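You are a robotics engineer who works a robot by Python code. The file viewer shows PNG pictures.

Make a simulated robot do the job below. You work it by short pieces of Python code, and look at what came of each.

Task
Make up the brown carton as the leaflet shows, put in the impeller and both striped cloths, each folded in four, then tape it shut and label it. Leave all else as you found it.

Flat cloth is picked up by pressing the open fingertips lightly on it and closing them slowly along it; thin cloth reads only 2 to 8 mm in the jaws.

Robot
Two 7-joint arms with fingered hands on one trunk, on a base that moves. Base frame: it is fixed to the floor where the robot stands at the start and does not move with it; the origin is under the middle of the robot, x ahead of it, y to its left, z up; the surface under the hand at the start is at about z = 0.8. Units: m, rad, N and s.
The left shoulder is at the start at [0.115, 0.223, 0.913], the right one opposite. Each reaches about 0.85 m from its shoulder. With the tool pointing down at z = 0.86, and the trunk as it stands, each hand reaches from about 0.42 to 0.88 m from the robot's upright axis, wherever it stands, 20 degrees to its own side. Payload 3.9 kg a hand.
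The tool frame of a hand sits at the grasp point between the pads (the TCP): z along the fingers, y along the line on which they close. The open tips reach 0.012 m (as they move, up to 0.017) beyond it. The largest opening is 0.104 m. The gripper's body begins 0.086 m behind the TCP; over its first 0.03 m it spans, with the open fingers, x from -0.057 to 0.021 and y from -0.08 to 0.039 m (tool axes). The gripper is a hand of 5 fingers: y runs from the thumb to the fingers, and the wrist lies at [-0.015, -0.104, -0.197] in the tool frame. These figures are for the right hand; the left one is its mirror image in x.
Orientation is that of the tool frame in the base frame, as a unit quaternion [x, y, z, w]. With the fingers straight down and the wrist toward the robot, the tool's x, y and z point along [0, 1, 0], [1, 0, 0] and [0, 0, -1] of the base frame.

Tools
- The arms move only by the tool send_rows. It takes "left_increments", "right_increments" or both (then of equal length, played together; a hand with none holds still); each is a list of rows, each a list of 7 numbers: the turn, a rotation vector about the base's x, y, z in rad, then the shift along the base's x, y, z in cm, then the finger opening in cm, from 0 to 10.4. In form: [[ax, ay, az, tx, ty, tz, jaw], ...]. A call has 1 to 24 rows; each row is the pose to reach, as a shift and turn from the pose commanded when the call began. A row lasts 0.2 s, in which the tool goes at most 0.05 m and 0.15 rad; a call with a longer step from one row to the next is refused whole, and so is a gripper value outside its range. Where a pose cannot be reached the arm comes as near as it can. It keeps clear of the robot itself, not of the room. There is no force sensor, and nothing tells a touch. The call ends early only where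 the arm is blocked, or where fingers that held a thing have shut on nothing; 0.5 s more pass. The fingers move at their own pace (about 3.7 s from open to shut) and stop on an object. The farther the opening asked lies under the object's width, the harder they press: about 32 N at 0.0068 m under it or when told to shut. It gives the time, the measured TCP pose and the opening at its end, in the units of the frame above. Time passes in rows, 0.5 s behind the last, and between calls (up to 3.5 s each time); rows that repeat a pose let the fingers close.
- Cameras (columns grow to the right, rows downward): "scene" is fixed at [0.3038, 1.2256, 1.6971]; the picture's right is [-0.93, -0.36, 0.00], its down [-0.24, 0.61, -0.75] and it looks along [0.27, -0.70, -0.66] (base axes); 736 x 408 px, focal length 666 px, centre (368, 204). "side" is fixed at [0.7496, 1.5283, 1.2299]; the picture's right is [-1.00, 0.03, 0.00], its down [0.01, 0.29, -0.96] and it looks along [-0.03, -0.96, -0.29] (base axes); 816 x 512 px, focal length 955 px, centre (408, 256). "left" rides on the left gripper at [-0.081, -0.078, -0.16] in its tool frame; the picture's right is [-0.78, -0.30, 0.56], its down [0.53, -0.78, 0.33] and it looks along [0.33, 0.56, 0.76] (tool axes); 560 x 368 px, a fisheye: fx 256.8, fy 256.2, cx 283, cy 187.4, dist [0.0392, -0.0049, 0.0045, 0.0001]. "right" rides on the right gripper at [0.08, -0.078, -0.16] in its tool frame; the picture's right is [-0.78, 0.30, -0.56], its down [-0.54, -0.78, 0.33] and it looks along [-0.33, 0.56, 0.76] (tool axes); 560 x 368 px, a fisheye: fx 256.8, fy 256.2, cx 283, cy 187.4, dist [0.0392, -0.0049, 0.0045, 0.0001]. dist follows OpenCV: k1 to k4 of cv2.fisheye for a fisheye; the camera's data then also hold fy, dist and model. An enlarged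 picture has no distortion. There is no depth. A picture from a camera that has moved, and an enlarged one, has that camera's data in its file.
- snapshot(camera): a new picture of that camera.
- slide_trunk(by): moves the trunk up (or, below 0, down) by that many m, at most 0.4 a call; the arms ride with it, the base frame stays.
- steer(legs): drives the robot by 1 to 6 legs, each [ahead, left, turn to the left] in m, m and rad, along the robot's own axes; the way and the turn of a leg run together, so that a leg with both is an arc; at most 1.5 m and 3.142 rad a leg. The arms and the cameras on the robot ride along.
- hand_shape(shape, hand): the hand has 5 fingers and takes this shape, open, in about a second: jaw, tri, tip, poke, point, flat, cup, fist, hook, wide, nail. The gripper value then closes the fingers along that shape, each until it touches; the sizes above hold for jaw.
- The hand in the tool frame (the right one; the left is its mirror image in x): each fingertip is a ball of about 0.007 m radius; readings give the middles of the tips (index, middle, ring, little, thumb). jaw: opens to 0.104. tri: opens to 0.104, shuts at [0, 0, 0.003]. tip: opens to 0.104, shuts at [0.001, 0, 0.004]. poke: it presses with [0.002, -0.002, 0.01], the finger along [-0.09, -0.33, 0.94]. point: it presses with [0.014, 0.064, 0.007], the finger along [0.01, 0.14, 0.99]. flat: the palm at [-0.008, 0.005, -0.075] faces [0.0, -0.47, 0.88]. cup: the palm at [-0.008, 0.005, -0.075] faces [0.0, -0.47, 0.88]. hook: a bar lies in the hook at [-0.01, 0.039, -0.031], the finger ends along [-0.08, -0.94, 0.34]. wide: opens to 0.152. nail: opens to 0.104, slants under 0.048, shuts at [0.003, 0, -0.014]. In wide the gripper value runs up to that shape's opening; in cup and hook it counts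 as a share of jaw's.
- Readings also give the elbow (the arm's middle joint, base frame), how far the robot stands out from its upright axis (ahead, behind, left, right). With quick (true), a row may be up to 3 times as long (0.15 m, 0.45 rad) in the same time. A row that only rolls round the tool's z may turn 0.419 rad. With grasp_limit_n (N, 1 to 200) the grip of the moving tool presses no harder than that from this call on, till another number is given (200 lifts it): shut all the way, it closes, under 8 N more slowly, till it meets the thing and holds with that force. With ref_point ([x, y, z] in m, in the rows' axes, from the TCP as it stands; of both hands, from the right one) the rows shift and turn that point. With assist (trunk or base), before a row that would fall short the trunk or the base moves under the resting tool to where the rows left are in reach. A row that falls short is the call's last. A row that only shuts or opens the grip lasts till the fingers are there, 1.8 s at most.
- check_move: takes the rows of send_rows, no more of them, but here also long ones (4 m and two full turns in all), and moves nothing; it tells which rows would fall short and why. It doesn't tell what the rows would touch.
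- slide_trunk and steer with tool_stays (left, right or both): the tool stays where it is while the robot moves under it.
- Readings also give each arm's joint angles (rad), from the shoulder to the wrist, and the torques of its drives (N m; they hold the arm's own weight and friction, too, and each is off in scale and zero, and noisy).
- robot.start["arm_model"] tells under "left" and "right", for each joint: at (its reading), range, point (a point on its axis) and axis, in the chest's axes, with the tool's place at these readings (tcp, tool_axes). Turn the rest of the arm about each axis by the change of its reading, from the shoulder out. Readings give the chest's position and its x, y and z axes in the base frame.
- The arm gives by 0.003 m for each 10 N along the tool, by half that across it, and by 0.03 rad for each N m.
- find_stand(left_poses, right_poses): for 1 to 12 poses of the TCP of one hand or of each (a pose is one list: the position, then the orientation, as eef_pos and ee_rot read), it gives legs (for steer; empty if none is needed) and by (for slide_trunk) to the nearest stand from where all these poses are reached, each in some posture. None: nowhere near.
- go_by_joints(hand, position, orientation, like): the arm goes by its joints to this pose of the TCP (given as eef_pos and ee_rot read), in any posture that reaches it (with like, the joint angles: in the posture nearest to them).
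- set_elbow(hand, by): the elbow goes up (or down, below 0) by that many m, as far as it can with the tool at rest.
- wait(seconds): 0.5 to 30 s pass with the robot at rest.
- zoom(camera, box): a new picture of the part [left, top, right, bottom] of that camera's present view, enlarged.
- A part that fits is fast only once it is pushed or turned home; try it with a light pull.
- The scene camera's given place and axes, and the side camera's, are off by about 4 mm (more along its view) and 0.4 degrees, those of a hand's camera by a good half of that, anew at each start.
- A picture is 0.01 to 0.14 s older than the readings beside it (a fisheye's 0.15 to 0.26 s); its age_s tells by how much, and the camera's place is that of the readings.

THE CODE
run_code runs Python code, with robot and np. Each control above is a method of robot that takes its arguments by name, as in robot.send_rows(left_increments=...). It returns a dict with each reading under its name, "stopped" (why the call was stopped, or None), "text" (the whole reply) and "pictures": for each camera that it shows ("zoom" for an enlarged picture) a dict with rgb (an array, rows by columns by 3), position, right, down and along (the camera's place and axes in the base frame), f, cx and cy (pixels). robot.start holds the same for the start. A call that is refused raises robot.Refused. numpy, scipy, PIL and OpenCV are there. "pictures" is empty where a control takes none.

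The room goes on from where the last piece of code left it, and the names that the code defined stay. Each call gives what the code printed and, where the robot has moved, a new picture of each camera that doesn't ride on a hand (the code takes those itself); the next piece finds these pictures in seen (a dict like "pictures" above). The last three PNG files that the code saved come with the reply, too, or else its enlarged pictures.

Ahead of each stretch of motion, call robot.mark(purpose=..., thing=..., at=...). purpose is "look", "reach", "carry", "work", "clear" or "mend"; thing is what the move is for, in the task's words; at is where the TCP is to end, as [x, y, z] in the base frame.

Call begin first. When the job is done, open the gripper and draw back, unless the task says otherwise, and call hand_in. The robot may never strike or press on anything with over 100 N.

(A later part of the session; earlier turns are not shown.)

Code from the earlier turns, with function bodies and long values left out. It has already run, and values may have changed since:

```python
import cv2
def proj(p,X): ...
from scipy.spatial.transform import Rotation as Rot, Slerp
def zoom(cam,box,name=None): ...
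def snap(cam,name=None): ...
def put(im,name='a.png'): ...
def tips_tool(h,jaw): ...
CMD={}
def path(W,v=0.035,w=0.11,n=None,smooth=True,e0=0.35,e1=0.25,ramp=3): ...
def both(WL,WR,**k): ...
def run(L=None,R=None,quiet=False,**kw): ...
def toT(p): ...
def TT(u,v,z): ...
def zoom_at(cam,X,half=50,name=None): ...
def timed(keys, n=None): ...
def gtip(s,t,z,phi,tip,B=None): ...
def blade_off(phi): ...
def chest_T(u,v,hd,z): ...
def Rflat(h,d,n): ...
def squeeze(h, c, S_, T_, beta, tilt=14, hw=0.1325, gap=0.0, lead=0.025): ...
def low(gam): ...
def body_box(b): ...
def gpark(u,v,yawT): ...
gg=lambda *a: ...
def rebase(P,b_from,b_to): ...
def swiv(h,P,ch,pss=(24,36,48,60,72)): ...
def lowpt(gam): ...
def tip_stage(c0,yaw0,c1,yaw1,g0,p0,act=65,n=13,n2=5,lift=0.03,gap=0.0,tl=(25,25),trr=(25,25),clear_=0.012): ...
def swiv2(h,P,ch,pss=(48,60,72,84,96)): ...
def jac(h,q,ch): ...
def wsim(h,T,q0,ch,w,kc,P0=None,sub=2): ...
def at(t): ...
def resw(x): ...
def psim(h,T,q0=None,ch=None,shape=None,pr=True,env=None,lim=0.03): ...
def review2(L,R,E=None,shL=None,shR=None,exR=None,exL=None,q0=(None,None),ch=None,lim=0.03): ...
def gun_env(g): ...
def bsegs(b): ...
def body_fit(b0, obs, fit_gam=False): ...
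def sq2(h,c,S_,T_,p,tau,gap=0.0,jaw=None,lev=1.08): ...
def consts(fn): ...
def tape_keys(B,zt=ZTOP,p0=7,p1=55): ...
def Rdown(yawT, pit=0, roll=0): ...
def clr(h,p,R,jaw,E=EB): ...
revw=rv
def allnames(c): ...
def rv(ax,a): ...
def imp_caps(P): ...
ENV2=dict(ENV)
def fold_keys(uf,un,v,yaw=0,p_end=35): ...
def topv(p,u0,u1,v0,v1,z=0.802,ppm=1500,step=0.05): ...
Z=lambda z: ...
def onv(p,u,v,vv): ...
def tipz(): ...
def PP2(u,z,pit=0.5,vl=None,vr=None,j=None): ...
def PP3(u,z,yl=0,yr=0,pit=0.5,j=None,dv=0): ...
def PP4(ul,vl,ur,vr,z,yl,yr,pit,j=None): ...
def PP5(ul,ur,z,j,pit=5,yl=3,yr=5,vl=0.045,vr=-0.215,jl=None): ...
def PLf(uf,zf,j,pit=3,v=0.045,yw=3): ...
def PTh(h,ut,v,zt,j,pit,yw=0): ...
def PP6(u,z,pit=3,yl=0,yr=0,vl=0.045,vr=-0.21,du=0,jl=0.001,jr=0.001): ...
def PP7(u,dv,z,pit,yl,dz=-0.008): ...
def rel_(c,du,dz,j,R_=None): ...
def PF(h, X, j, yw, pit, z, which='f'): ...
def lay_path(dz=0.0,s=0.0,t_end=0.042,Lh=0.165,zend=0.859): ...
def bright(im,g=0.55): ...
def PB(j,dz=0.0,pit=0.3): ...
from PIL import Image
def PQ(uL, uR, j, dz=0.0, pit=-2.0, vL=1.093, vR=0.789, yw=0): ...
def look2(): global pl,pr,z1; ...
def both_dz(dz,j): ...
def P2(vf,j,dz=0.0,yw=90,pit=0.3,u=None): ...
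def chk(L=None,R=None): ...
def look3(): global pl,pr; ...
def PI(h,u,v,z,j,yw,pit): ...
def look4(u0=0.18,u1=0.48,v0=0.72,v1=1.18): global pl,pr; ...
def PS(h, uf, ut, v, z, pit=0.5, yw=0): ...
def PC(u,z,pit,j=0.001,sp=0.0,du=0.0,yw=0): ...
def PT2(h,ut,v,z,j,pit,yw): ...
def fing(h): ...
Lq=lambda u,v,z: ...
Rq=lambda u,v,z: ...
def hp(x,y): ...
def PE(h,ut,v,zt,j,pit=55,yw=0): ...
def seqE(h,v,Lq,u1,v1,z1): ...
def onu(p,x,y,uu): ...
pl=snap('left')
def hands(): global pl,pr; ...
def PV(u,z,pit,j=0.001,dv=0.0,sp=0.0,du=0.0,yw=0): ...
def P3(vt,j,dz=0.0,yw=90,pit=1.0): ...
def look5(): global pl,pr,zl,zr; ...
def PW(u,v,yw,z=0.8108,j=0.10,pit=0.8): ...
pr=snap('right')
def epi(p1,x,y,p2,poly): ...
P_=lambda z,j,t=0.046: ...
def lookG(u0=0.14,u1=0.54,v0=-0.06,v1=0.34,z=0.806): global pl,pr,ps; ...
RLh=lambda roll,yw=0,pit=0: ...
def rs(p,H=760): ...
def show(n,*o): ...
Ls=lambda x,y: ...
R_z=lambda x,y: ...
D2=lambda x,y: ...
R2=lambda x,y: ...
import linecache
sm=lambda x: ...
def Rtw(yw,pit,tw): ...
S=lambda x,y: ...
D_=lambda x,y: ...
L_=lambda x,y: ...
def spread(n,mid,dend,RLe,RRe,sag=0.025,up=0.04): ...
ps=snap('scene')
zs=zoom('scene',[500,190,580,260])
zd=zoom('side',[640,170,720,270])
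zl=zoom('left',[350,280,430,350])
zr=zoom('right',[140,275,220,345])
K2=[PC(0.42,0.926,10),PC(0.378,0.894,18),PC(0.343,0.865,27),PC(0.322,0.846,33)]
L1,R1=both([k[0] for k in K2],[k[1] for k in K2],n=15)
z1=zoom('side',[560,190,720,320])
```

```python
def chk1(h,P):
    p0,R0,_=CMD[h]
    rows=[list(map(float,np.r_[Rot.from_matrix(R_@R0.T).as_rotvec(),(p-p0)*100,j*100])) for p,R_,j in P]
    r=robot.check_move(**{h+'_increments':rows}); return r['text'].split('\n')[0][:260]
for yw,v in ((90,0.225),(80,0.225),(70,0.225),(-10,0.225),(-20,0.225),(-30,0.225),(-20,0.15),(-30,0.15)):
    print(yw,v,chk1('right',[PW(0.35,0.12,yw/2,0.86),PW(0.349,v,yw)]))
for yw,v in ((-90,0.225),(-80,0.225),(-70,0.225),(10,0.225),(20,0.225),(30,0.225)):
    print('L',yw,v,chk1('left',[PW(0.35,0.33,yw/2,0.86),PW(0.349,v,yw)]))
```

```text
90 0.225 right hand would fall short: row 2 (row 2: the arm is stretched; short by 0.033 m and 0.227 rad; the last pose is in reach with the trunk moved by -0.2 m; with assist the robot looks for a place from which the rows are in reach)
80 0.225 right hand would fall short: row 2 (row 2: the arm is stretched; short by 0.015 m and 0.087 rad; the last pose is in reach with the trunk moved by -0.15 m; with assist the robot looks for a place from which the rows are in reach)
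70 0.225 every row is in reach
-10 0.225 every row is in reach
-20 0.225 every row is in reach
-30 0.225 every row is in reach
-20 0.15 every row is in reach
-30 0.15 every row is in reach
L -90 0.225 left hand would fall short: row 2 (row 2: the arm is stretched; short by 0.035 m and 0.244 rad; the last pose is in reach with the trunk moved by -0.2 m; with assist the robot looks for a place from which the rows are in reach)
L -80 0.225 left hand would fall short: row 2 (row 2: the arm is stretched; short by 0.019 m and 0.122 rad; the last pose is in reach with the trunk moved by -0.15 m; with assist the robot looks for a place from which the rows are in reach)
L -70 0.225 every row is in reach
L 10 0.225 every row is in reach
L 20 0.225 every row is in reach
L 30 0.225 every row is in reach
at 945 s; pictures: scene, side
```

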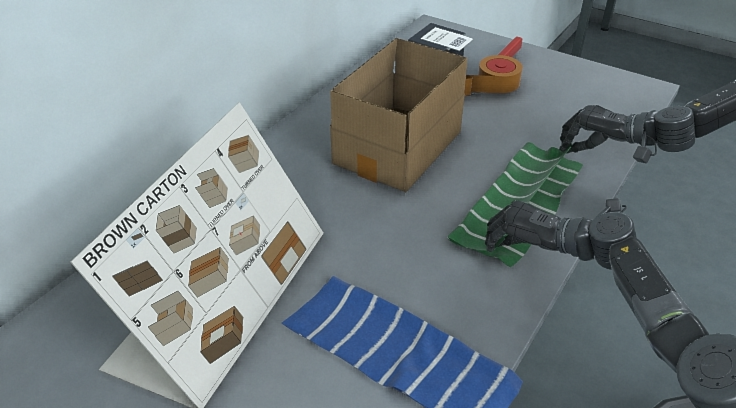

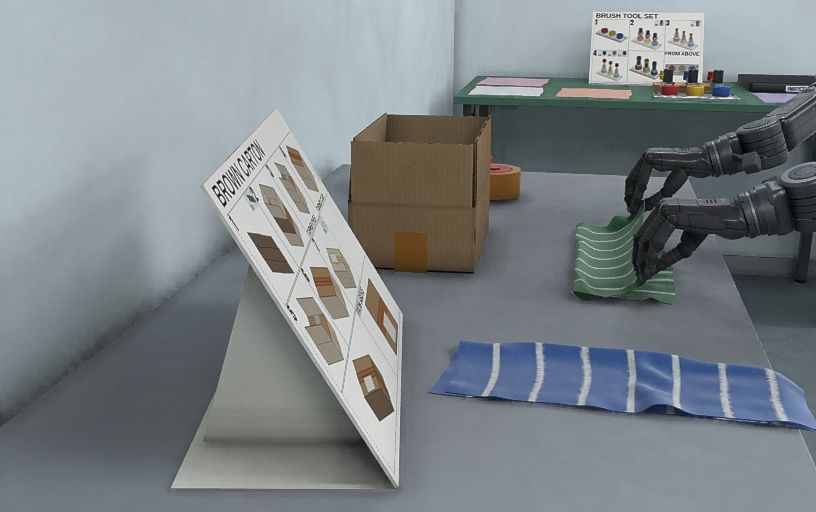

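```python
keys=[(4,PV(0.307,0.836,40,dv=-0.001)),(8,PV(0.302,0.8195,45,dv=-0.002)),(9,PV(0.302,0.8195,45,dv=-0.002)),(11,PV(0.301,0.824,45,0.014,dv=-0.002)),(13,PV(0.281,0.827,45,0.02,dv=-0.002)),(15,PV(0.264,0.845,40,0.027,dv=-0.002))]
L1=timed([(0,CMD['left'])]+[(r,k[0]) for r,k in keys]); R1=timed([(0,CMD['right'])]+[(r,k[1]) for r,k in keys])
L1+=timed([(0,L1[-1]),(9,(TT(0.30,0.44,0.93),Rdown(-12,18),0.03))]); R1+=timed([(0,R1[-1]),(9,(TT(0.32,0.13,0.91),Rdown(30,14),0.07))])
_=revw(L1,R1,ENV2)
robot.mark(purpose='work',thing='green striped cloth',at=TT(0.302,0.226,0.82).tolist())
try:
    run(L1[:9],R1[:9])
    robot.mark(purpose='clear',thing='green striped cloth',at=TT(0.32,0.13,0.91).tolist())
    run(L1[9:],R1[9:])
except RuntimeError as e: print('stop',e)
lookG(0.22,0.48,0.0,0.46,0.805)
z1=zoom('side',[560,190,720,320]); put(bright(z1['rgb'],0.7),'z1.png')
```

```text
left n 24 ikerr 0.0000 margin 0.64 (J4 row 18) elbow z min 0.961 q [ 1.07  0.9  -1.2   1.78  0.57 -0.84  0.87] {'table': (0.003, 7)}
right n 24 ikerr 0.0000 margin 0.68 (J4 row 16) elbow z min 0.991 q [ 1.4   0.66 -1.65  1.55  0.86 -0.6   0.73] {'table': (0.004, 7)}
 arms 0.138 row 14 chest 0.219 steps [0.017, 0.072] [0.019, 0.114]
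  near: table:L 0.003@9, table:R 0.004@9
left p [0.3797 0.3226 0.8188] err mm [ 0.5  1.  -0.7] deg [-0.1  0.2 -0.1] w 0.0 q [0.588, 0.621, -1.138, 1.592, -0.782, -0.855, 1.731]
right p [ 0.3078 -0.0089  0.8202] err mm [ 0.6 -0.3 -0.3] deg [ 0.1  0.1 -0.1] w 0.0 q [0.768, 0.677, -1.408, 1.602, -0.723, -0.979, 1.881]
left p [0.3881 0.3678 0.9293] err mm [ 1.3  1.8 -0.7] deg [-0.1  0.3 -0.2] w 0.0268 q [1.122, 0.92, -1.271, 1.789, 0.579, -0.819, 0.906]
right p [0.3414 0.059  0.9102] err mm [1.1 0.2 0.2] deg [-0.1 -0.2 -0.3] w 0.0708 q [1.477, 0.66, -1.752, 1.567, 0.833, -0.557, 0.831]
at 951 s; pictures: scene, side, a.png, z1.png
```

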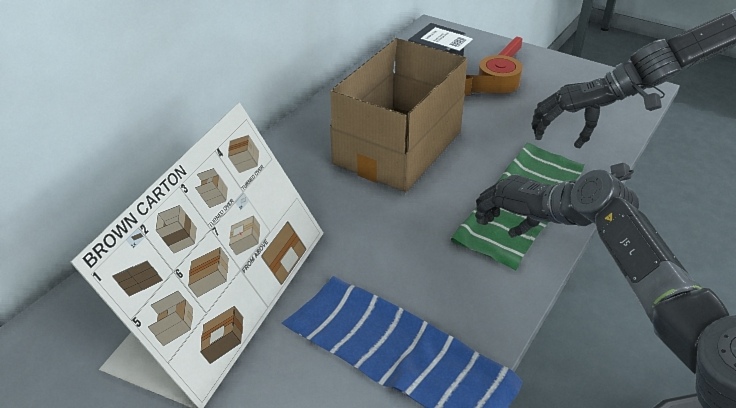

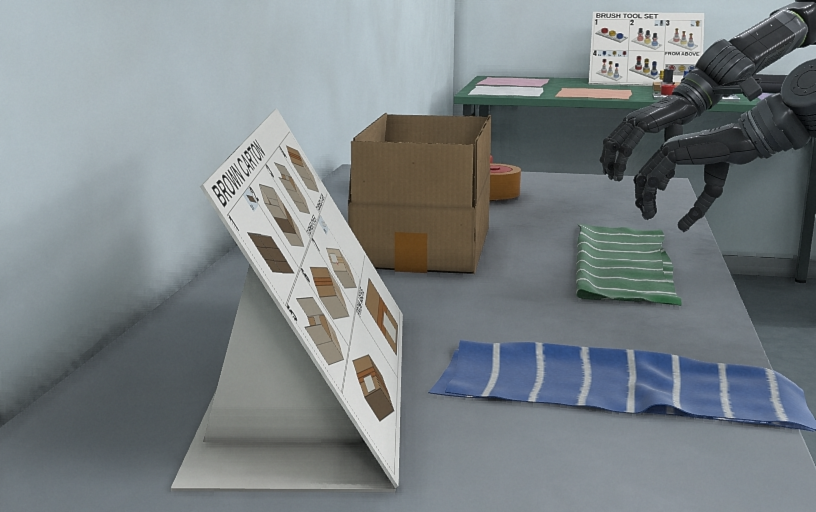

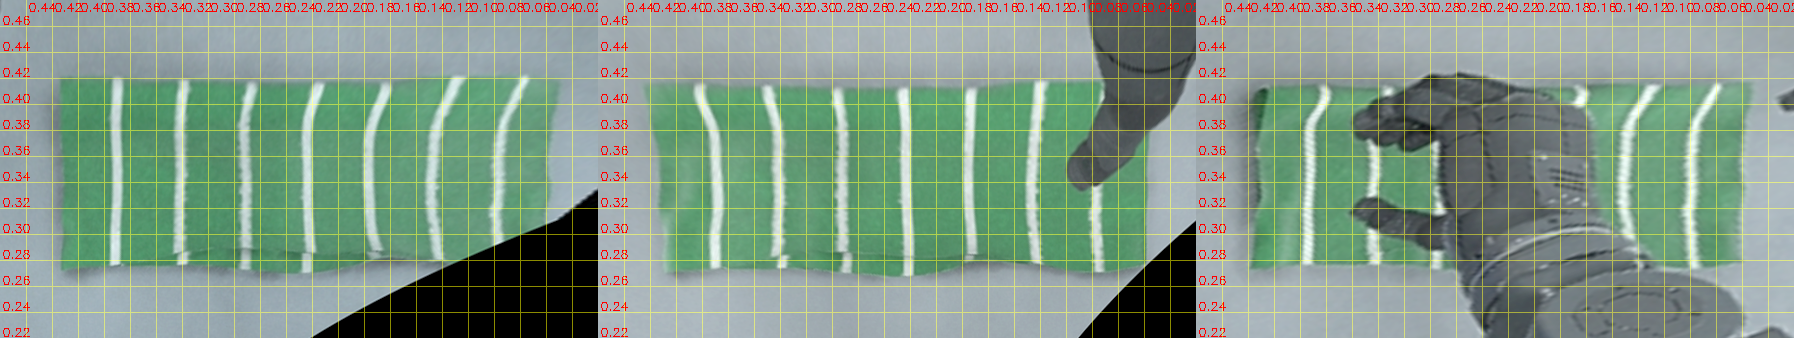

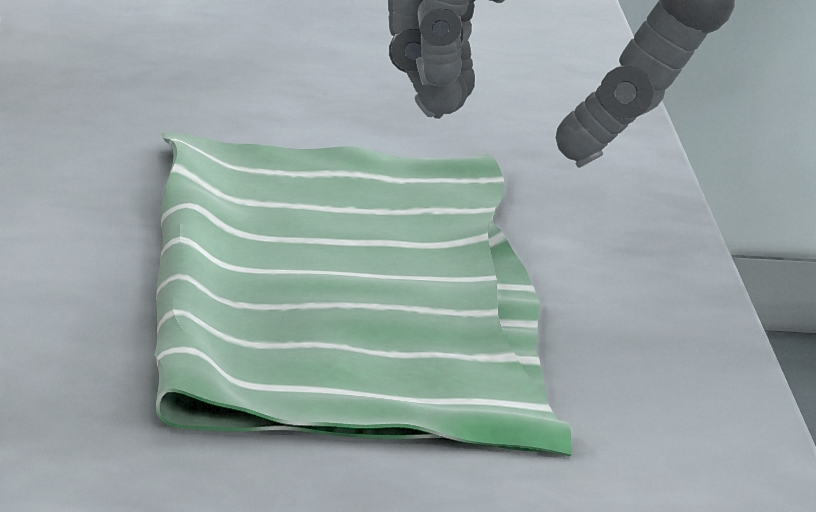

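```python
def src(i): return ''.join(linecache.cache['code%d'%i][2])
ids=[int(k[4:]) for k in linecache.cache if k.startswith('code') and k[4:].isdigit()]
hit=[i for i in sorted(ids) if 'lay_path' in src(i) and i<470]; print(hit)
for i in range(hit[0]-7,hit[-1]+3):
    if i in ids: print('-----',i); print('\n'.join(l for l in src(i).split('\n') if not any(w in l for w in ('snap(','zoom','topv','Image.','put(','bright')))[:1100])
```

```text
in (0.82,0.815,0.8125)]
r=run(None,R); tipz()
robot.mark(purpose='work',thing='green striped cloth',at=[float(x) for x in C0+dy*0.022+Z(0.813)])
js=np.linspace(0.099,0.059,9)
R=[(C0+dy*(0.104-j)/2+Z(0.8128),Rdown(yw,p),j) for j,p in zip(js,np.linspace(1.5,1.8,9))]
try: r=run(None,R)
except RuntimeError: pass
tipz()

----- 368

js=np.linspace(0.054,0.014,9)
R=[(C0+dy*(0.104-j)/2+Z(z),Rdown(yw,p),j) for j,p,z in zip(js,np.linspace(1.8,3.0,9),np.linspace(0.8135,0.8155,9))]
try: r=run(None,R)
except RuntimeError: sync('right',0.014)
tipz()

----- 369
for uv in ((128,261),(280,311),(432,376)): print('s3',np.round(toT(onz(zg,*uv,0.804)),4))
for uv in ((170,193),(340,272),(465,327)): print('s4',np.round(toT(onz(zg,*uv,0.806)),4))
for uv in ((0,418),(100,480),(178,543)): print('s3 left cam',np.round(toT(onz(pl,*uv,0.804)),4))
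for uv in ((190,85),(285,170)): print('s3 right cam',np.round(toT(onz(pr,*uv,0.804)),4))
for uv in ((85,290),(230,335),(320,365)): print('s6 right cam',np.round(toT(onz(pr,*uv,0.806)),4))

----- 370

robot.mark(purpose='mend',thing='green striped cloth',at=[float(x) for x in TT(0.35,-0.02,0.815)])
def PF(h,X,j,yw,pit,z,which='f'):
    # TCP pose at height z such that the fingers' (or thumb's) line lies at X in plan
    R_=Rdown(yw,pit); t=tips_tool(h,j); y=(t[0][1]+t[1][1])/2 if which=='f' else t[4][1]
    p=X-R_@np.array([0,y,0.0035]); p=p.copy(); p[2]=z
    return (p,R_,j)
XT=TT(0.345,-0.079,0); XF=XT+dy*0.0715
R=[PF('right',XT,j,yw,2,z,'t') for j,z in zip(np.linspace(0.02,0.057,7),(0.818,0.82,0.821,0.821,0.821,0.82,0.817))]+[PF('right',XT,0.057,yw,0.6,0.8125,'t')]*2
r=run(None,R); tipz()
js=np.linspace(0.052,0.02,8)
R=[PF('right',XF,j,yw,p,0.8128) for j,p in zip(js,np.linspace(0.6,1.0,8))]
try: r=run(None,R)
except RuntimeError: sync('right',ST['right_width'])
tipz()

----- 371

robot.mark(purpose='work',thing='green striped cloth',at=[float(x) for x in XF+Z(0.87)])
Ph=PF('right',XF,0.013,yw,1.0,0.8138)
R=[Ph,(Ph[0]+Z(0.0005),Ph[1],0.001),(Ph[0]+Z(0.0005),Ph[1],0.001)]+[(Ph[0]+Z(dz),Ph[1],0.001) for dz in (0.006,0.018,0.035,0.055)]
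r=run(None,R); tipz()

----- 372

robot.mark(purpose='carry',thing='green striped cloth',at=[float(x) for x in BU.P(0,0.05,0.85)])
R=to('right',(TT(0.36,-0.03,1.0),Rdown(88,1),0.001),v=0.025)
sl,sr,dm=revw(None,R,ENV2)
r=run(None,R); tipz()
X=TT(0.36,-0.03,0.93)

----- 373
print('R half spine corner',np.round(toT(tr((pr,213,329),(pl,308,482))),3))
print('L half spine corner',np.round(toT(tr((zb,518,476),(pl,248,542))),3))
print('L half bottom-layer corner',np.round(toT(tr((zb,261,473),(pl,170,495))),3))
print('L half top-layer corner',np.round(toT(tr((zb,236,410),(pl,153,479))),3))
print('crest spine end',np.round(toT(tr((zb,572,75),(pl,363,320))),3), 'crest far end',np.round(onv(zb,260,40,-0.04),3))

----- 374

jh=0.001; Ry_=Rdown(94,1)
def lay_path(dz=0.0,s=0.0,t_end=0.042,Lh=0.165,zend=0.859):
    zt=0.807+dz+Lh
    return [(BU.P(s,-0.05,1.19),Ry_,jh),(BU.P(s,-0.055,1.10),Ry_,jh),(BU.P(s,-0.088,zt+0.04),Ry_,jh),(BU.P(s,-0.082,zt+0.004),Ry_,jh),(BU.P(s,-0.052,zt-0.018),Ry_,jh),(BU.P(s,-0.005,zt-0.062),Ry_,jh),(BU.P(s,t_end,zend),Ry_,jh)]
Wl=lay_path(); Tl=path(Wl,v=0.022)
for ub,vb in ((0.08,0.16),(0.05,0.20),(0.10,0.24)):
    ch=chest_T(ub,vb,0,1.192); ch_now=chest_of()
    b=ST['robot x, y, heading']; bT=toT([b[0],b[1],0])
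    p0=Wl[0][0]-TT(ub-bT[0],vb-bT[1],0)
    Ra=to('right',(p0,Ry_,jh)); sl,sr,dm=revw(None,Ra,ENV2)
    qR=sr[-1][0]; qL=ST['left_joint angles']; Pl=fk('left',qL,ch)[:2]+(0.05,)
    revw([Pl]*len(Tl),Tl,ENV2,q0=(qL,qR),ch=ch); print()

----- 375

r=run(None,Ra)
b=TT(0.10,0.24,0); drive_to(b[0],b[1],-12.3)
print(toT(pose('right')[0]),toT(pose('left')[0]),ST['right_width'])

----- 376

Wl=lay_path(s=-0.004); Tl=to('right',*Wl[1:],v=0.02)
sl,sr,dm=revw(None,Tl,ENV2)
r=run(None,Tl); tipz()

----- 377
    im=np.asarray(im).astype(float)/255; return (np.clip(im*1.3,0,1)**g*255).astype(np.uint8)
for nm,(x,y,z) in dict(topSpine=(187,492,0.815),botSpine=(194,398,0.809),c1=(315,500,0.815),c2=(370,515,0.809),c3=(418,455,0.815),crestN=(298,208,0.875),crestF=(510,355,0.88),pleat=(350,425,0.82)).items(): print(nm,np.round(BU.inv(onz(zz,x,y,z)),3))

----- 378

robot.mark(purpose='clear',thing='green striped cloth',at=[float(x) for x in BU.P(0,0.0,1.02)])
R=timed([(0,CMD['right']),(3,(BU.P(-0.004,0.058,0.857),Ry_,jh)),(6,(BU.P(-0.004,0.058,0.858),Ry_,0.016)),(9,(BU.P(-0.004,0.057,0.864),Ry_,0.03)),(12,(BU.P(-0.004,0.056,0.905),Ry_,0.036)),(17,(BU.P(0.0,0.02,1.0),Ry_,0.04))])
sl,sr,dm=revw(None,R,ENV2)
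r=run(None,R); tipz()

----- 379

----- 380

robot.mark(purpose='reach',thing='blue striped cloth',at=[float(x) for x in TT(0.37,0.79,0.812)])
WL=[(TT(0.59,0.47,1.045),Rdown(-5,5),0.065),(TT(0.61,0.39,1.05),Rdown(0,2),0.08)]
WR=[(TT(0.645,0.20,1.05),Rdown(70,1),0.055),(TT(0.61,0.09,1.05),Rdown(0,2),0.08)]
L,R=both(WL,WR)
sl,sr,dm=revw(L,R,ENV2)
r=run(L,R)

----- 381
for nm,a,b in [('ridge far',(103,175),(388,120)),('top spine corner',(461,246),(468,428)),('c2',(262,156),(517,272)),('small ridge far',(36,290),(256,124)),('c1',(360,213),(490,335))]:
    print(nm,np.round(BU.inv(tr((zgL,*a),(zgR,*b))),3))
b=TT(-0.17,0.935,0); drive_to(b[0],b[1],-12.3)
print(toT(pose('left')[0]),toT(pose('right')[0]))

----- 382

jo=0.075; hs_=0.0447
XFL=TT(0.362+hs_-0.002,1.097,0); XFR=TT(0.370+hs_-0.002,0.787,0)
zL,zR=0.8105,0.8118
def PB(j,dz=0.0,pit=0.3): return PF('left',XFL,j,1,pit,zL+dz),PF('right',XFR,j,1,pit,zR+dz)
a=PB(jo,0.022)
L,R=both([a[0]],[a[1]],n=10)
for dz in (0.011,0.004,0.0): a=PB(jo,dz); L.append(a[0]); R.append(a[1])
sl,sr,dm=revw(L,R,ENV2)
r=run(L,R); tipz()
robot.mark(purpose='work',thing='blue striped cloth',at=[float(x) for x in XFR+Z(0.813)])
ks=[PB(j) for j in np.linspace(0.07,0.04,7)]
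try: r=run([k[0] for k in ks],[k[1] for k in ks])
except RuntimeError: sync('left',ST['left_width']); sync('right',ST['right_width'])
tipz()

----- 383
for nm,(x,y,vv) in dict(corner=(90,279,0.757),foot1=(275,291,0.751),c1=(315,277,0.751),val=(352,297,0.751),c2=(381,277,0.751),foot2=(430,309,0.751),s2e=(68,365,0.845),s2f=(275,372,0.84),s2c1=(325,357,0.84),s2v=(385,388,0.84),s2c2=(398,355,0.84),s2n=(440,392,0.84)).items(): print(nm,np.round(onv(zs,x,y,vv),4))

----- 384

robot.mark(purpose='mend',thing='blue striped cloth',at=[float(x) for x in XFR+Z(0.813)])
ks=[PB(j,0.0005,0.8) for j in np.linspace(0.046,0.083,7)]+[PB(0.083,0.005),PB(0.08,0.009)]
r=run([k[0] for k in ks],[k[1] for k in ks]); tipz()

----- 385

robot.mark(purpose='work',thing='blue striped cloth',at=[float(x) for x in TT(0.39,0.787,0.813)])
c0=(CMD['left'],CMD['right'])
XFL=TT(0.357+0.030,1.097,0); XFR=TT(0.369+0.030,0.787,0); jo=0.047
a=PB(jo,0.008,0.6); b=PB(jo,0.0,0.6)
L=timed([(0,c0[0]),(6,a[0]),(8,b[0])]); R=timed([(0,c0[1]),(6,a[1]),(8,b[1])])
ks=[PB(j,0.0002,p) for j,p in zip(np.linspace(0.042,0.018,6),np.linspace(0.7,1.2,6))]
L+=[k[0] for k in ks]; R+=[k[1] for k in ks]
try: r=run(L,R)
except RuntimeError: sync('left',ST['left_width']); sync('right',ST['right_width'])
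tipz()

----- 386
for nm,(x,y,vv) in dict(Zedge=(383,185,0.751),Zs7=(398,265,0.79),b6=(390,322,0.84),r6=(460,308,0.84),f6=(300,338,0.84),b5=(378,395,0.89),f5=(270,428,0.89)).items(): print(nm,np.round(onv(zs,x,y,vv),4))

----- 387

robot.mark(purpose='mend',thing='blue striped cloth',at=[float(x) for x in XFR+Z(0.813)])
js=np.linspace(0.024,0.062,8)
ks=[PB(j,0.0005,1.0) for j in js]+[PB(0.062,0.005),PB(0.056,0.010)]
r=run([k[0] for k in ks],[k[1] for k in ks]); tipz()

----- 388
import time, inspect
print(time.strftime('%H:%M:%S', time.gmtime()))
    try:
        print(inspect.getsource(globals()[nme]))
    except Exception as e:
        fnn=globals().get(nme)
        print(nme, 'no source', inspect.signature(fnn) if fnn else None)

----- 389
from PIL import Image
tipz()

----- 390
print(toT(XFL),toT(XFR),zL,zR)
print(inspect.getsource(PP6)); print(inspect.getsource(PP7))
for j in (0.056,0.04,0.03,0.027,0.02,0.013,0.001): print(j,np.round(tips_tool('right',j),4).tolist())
at 951 s; pictures: none, as the robot has not moved
```

```python
Ra=timed([(0,CMD['right']),(8,PW(0.343,0.226,68,0.828)),(10,PW(0.343,0.226,68,0.8135)),(11,PW(0.343,0.226,68)),(12,PW(0.343,0.226,68))])
La=timed([(0,CMD['left']),(12,(TT(0.26,0.50,0.94),Rdown(-20,25),0.035))])
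Rb=path([Ra[-1],PW(0.344,0.226,45),PW(0.346,0.227,15),PW(0.349,0.228,-10),PW(0.351,0.228,-22)],n=24)
_=revw(La+[La[-1]]*len(Rb),Ra+Rb,ENV2); chk(La,Ra)
```

```text
left n 36 ikerr 0.0000 margin 0.62 (J4 row 11) elbow z min 1.098 q [ 0.99  1.19 -1.2   1.89  0.64 -0.48  0.76] {}
right n 36 ikerr 0.0000 margin 0.34 (J2 row 35) elbow z min 1.090 q [ 1.35 -0.06 -1.82  0.79  0.84 -1.13  1.56] {'table': (-0.0, 10)}
 arms 0.124 row 35 chest 0.289 steps [0.009, 0.023] [0.023, 0.129]
  near: table:R -0.000@10
every row is in reach
left fingertips at the last pose, as now bent (base frame): [[0.377, 0.418, 0.945], [0.386, 0.432, 0.945], [0.394, 0.447, 0.949], [0.398, 0.461, 0.96], [0.346, 0.444, 0.927]]
right fingertips at the last pose, as now bent (base frame): [[0.403, 0.186, 0.807], [0.417, 0.176, 0.807], [0.431, 0.167, 0.811], [0.445, 0.16, 0.824], [0.36, 0.112, 0.807]]
at 951 s; pictures: scene, side
```

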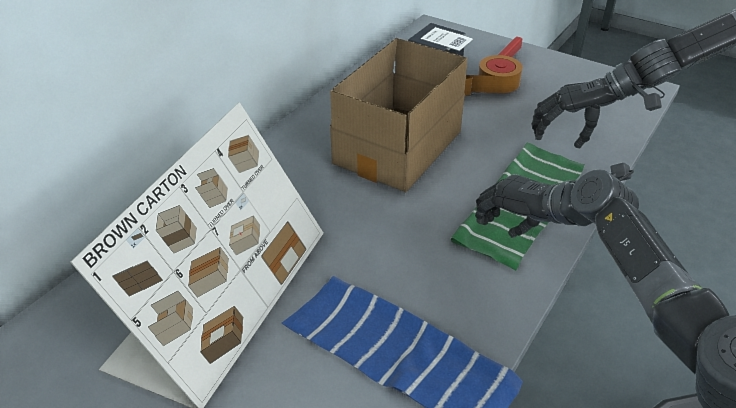

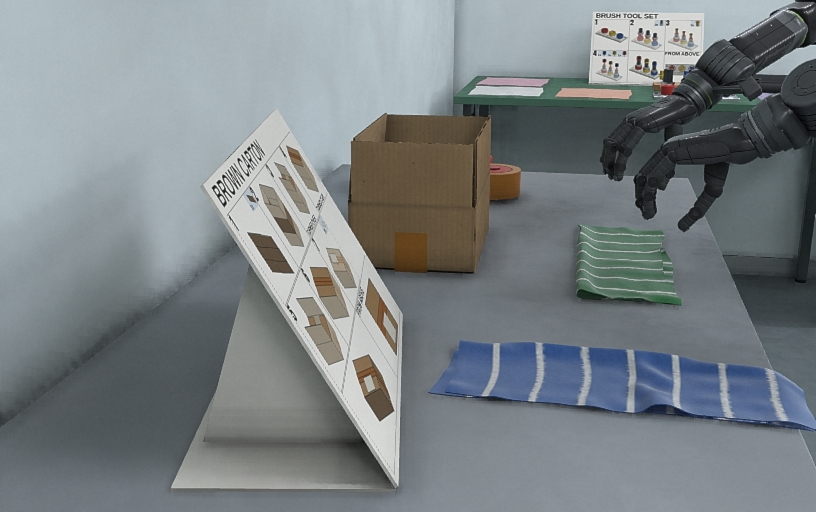

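```python
robot.mark(purpose='work',thing='green striped cloth',at=TT(0.351,0.228,0.811).tolist())
try:
    run(La,Ra); tipz()
    run(None,Rb); tipz()
except RuntimeError as e: print('stop',e)
lookG(0.12,0.60,0.08,0.40,0.804)
```

```text
left p [0.3619 0.4346 0.9395] err mm [ 1.4  1.5 -0.5] deg [-0.  -0.1  0. ] w 0.0324 q [1.033, 1.196, -1.26, 1.895, 0.614, -0.466, 0.799]
right p [0.3849 0.1489 0.8139] err mm [1.6 1.2 3.1] deg [0.1 0.1 0. ] w 0.0976 q [1.292, 0.066, -1.553, 0.525, 1.974, -0.852, -0.979]
left z idx/mid/ring/thumb [0.9465 0.9452 0.9496 0.9265] u [0.2808 0.2867 0.2921 0.241 ] v [0.4887 0.5036 0.5205 0.5088] w 0.0324
right z idx/mid/ring/thumb [0.8119 0.811  0.8137 0.8112] u [0.3607 0.3765 0.3921 0.3226] v [0.2826 0.275  0.2706 0.1737] w 0.0976
left p [0.3618 0.4349 0.9396] err mm [ 1.3  1.8 -0.4] deg [-0.  -0.1  0. ] w 0.0324 q [1.033, 1.194, -1.26, 1.894, 0.611, -0.466, 0.801]
right p [0.3936 0.1495 0.8143] err mm [2.1 1.5 3.5] deg [-0.5 -0.2  0.2] w 0.0912 q [1.384, -0.068, -1.89, 0.801, 0.902, -1.108, 1.578]
left z idx/mid/ring/thumb [0.9466 0.9453 0.9497 0.9266] u [0.2807 0.2866 0.2919 0.2409] v [0.4889 0.5039 0.5208 0.5091] w 0.0324
right z idx/mid/ring/thumb [0.8127 0.8119 0.8148 0.8112] u [0.4079 0.4004 0.3961 0.3038] v [0.2138 0.1979 0.1824 0.2509] w 0.0912
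at 961 s; pictures: scene, side, a.png
```

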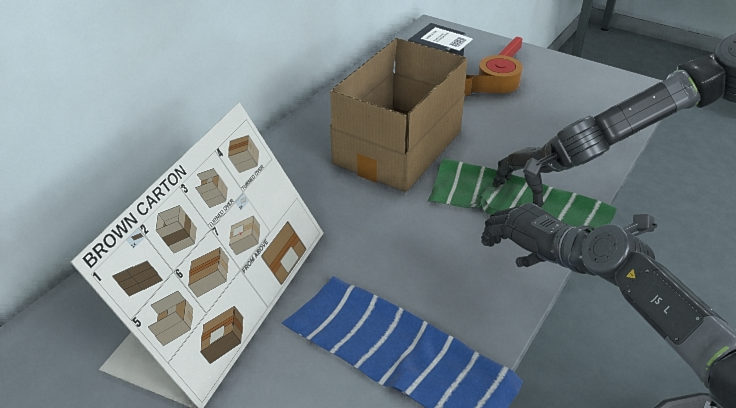

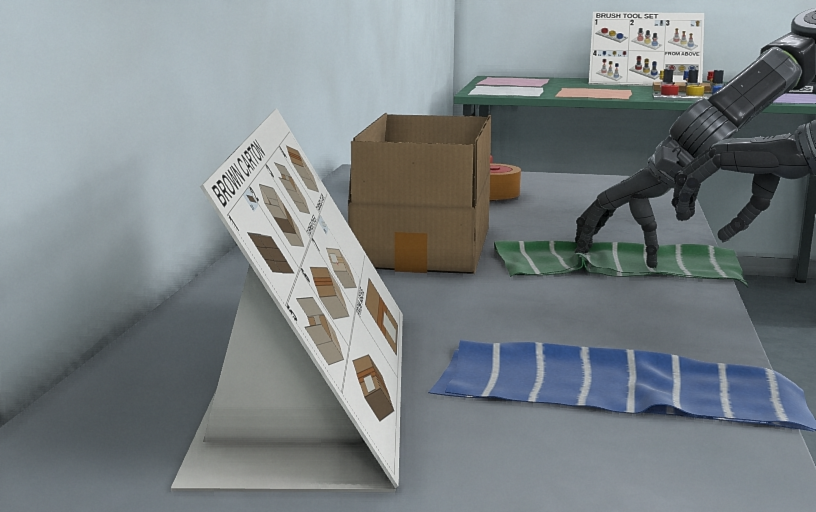

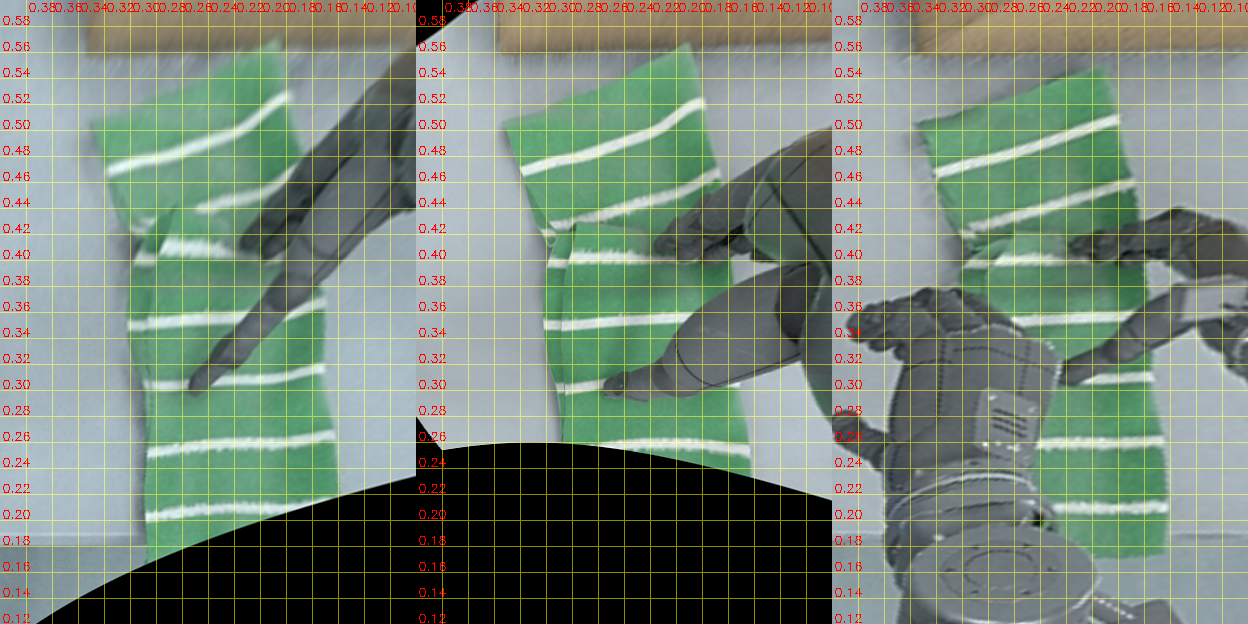

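```python
zd=zoom('side',[700,225,780,300]); zs=zoom('scene',[585,185,645,245])
def rimdraw(p):
    im=bright(np.asarray(p['rgb']),0.7).astype(np.uint8).copy()
    for u,c in ((0.19,(255,0,0)),(0.17,(255,255,0)),(0.16,(0,255,255))):
        q=proj(p,np.array([TT(u,v,0.80 if u==0.19 else 0.803) for v in np.linspace(0.1,0.32,12)]))
        for a in q: cv2.circle(im,(int(a[0]),int(a[1])),1,c,-1)
    return im
Image.fromarray(np.hstack([rimdraw(zd),cv2.resize(rimdraw(zs),(924,512))])).save('z1.png')
def PE2(h,ut,v,zt,j,pit,yw,roll=0):
    s=-1 if h=='left' else 1; R_=Rdown(s*yw,pit,s*roll); t=tips_tool(h,j)[4]
    return (TT(ut,v,zt)-R_@t,R_,j)
for pit,yw,roll in ((55,0,0),(55,35,0),(62,35,0),(70,35,0),(62,40,-8),(70,40,-8)):
    P=PE2('right',0.176,0.165,0.797,0.001,pit,yw,roll); T_=np.array([toT(P[0]+P[1]@np.array(t)) for t in tips_tool('right',0.001)])
    print(pit,yw,roll,'u',np.round(T_[:,0],3),'z',np.round(T_[:,2],3),'cam',np.round(toT(P[0]+P[1]@np.array([0.08,-0.078,-0.16])),3),chk1('right',[PW(0.3,0.2,0,0.9),PE2('right',0.14,0.14,0.776,0.04,pit,yw,roll),P])[:80])
```

```text
55 0 0 u [0.186 0.186 0.183 0.175 0.176] z [0.81  0.81  0.813 0.821 0.797] cam [0.003 0.245 0.834] every row is in reach
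55 35 0 u [0.181 0.19  0.197 0.199 0.176] z [0.81  0.81  0.813 0.821 0.797] cam [-0.012  0.131  0.834] every row is in reach
62 35 0 u [0.179 0.189 0.196 0.196 0.176] z [0.811 0.811 0.813 0.821 0.797] cam [-0.015  0.129  0.812] every row is in reach
70 35 0 u [0.178 0.188 0.194 0.194 0.176] z [0.812 0.812 0.814 0.82  0.797] cam [-0.015  0.129  0.787] every row is in reach
62 40 -8 u [0.179 0.188 0.194 0.194 0.176] z [0.81  0.811 0.815 0.823 0.797] cam [-0.016  0.137  0.806] every row is in reach
70 40 -8 u [0.178 0.187 0.193 0.191 0.176] z [0.811 0.812 0.815 0.822 0.797] cam [-0.016  0.137  0.783] every row is in reach
at 967 s; pictures: scene, side, z1.png
```

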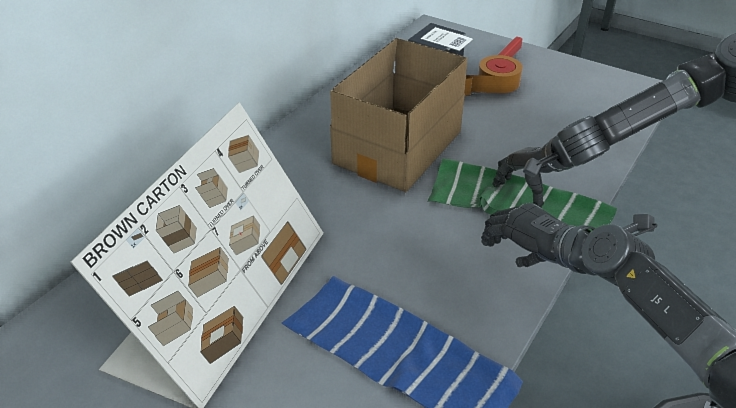

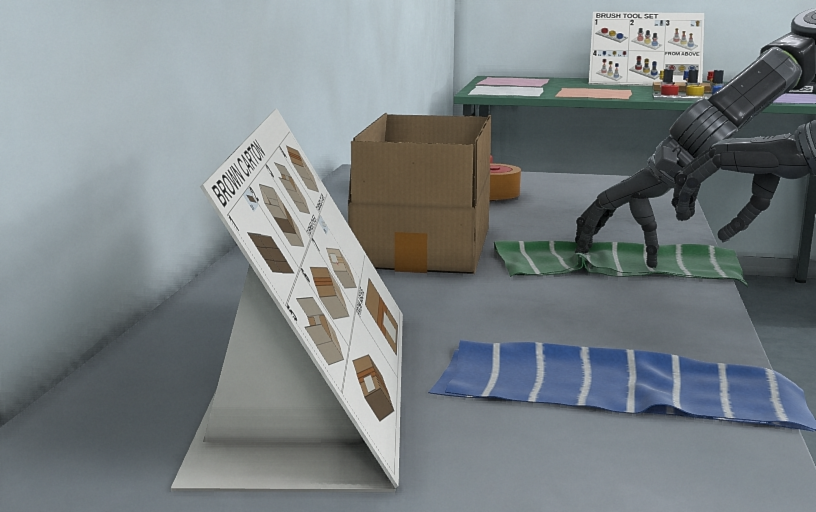

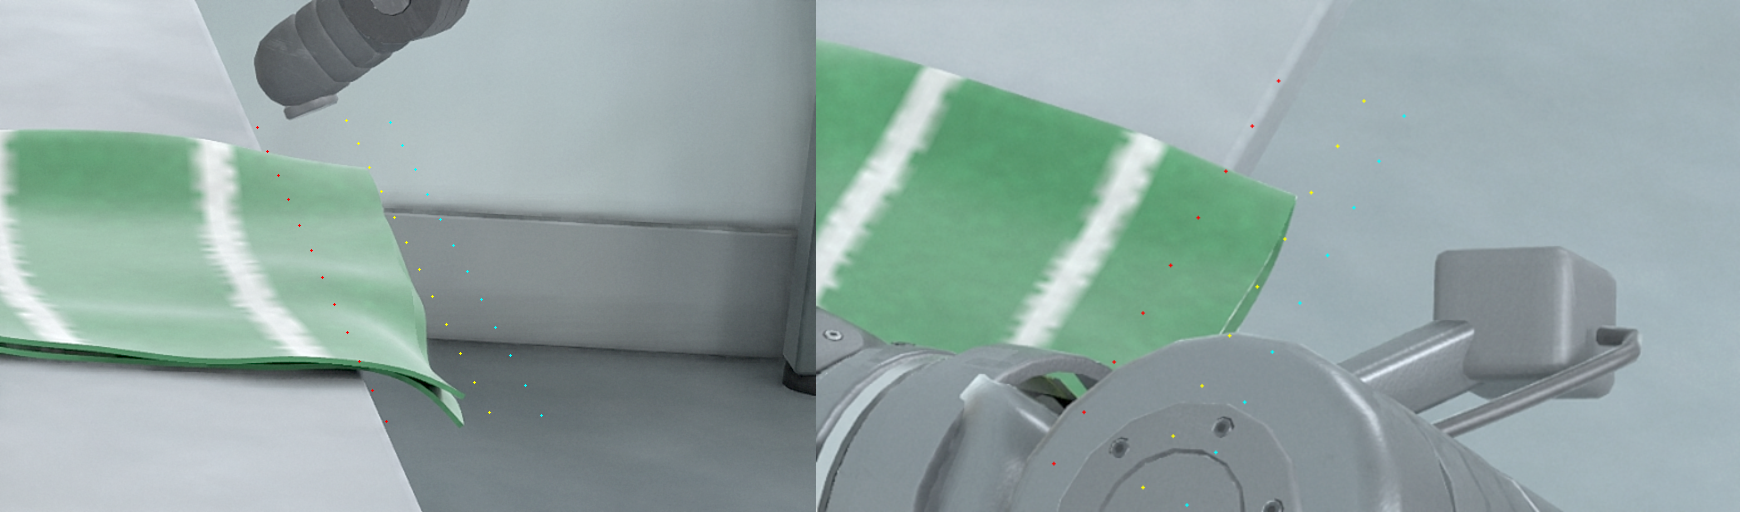

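```python
vl,vr=0.259,0.166; PIT,YW=62,35
R1=[PW(0.349,0.228,-22,j=0.092),PW(0.3475,0.228,-22,j=0.092),PW(0.3475,0.228,-22,0.816,j=0.092)]
R1[0]=(R1[0][0],R1[0][1],0.1); R1[1]=(R1[1][0],R1[1][1],0.1); R1[2]=(R1[2][0],R1[2][1],0.1)
R1+=timed([(0,R1[-1]),(2,PW(0.345,0.226,-21,0.84,0.095,2)),(9,(TT(0.24,0.15,0.89),Rdown(10,25),0.065)),(15,PE2('right',0.145,vr-0.02,0.83,0.045,50,30)),(19,PE2('right',0.138,vr-0.015,0.785,0.04,PIT,YW))])
L1=timed([(0,CMD['left']),(5,CMD['left']),(12,(TT(0.21,0.42,0.90),Rdown(-28,38),0.038)),(18,PE2('left',0.145,vl+0.04,0.83,0.04,54,33)),(22,PE2('left',0.138,vl+0.015,0.785,0.04,PIT,YW))])
print(len(L1),len(R1)); _=revw(L1,R1,ENV2); chk(L1,R1)
```

```text
22 22
left n 22 ikerr 0.0000 margin 0.49 (J4 row 13) elbow z min 0.869 q [-0.18  0.15 -0.29  1.68 -0.76  0.42  0.84] {}
right n 22 ikerr 0.0000 margin 0.34 (J2 row 0) elbow z min 1.023 q [ 0.92  0.72 -2.05  1.69 -1.49 -1.17  2.5 ] {'table': (-0.0, 0)}
 arms 0.068 row 21 chest 0.143 steps [0.029, 0.052] [0.025, 0.12]
  near: table:L 0.032@21, table:R -0.000@0
every row is in reach
left fingertips at the last pose, as now bent (base frame): [[0.207, 0.217, 0.829], [0.22, 0.228, 0.829], [0.23, 0.242, 0.832], [0.234, 0.258, 0.839], [0.195, 0.238, 0.787]]
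right fingertips at the last pose, as now bent (base frame): [[0.202, 0.139, 0.859], [0.21, 0.124, 0.859], [0.214, 0.107, 0.861], [0.204, 0.086, 0.868], [0.155, 0.114, 0.762]]
at 969 s; pictures: scene, side
```

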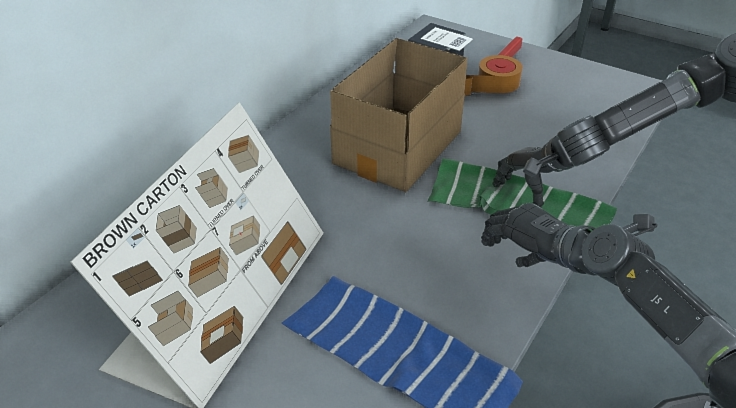

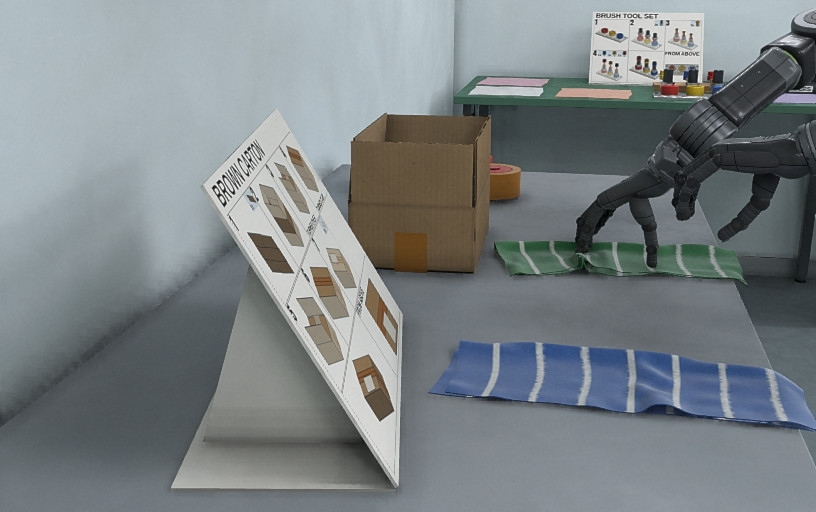

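```python
robot.mark(purpose='reach',thing='green striped cloth',at=TT(0.18,0.212,0.804).tolist())
try: run(L1,R1); tipz()
except RuntimeError as e: print('stop',e)
hands()
zd=zoom('side',[690,215,816,310]); put(bright(zd['rgb'],0.7),'z1.png')
zl=zoom_at('left',TT(0.17,0.25,0.8),55); zr=zoom_at('right',TT(0.17,0.175,0.8),55)
Image.fromarray(np.hstack([rimdraw(zl),rimdraw(zr)])).resize((1500,750)).save('z2.png')
```

```text
left p [0.2014 0.2312 0.8095] err mm [ 1.   0.7 -1.1] deg [ 0.2 -0.  -0.3] w 0.038 q [-0.178, 0.14, -0.267, 1.674, -0.796, 0.443, 0.878]
right p [0.1781 0.122  0.8104] err mm [ 1.3 -0.2 -0.2] deg [ 0.2  0.1 -0.2] w 0.0408 q [0.99, 0.679, -2.155, 1.688, -1.426, -1.239, 2.499]
left z idx/mid/ring/thumb [0.8316 0.8319 0.8331 0.785 ] u [0.1579 0.1673 0.1741 0.1393] v [0.2544 0.2681 0.2835 0.2749] w 0.038
right z idx/mid/ring/thumb [0.8331 0.8319 0.8347 0.7844] u [0.1575 0.168  0.1756 0.1393] v [0.1711 0.157  0.143  0.151 ] w 0.0408
at 975 s; pictures: scene, side, h.png, z1.png, z2.png
```

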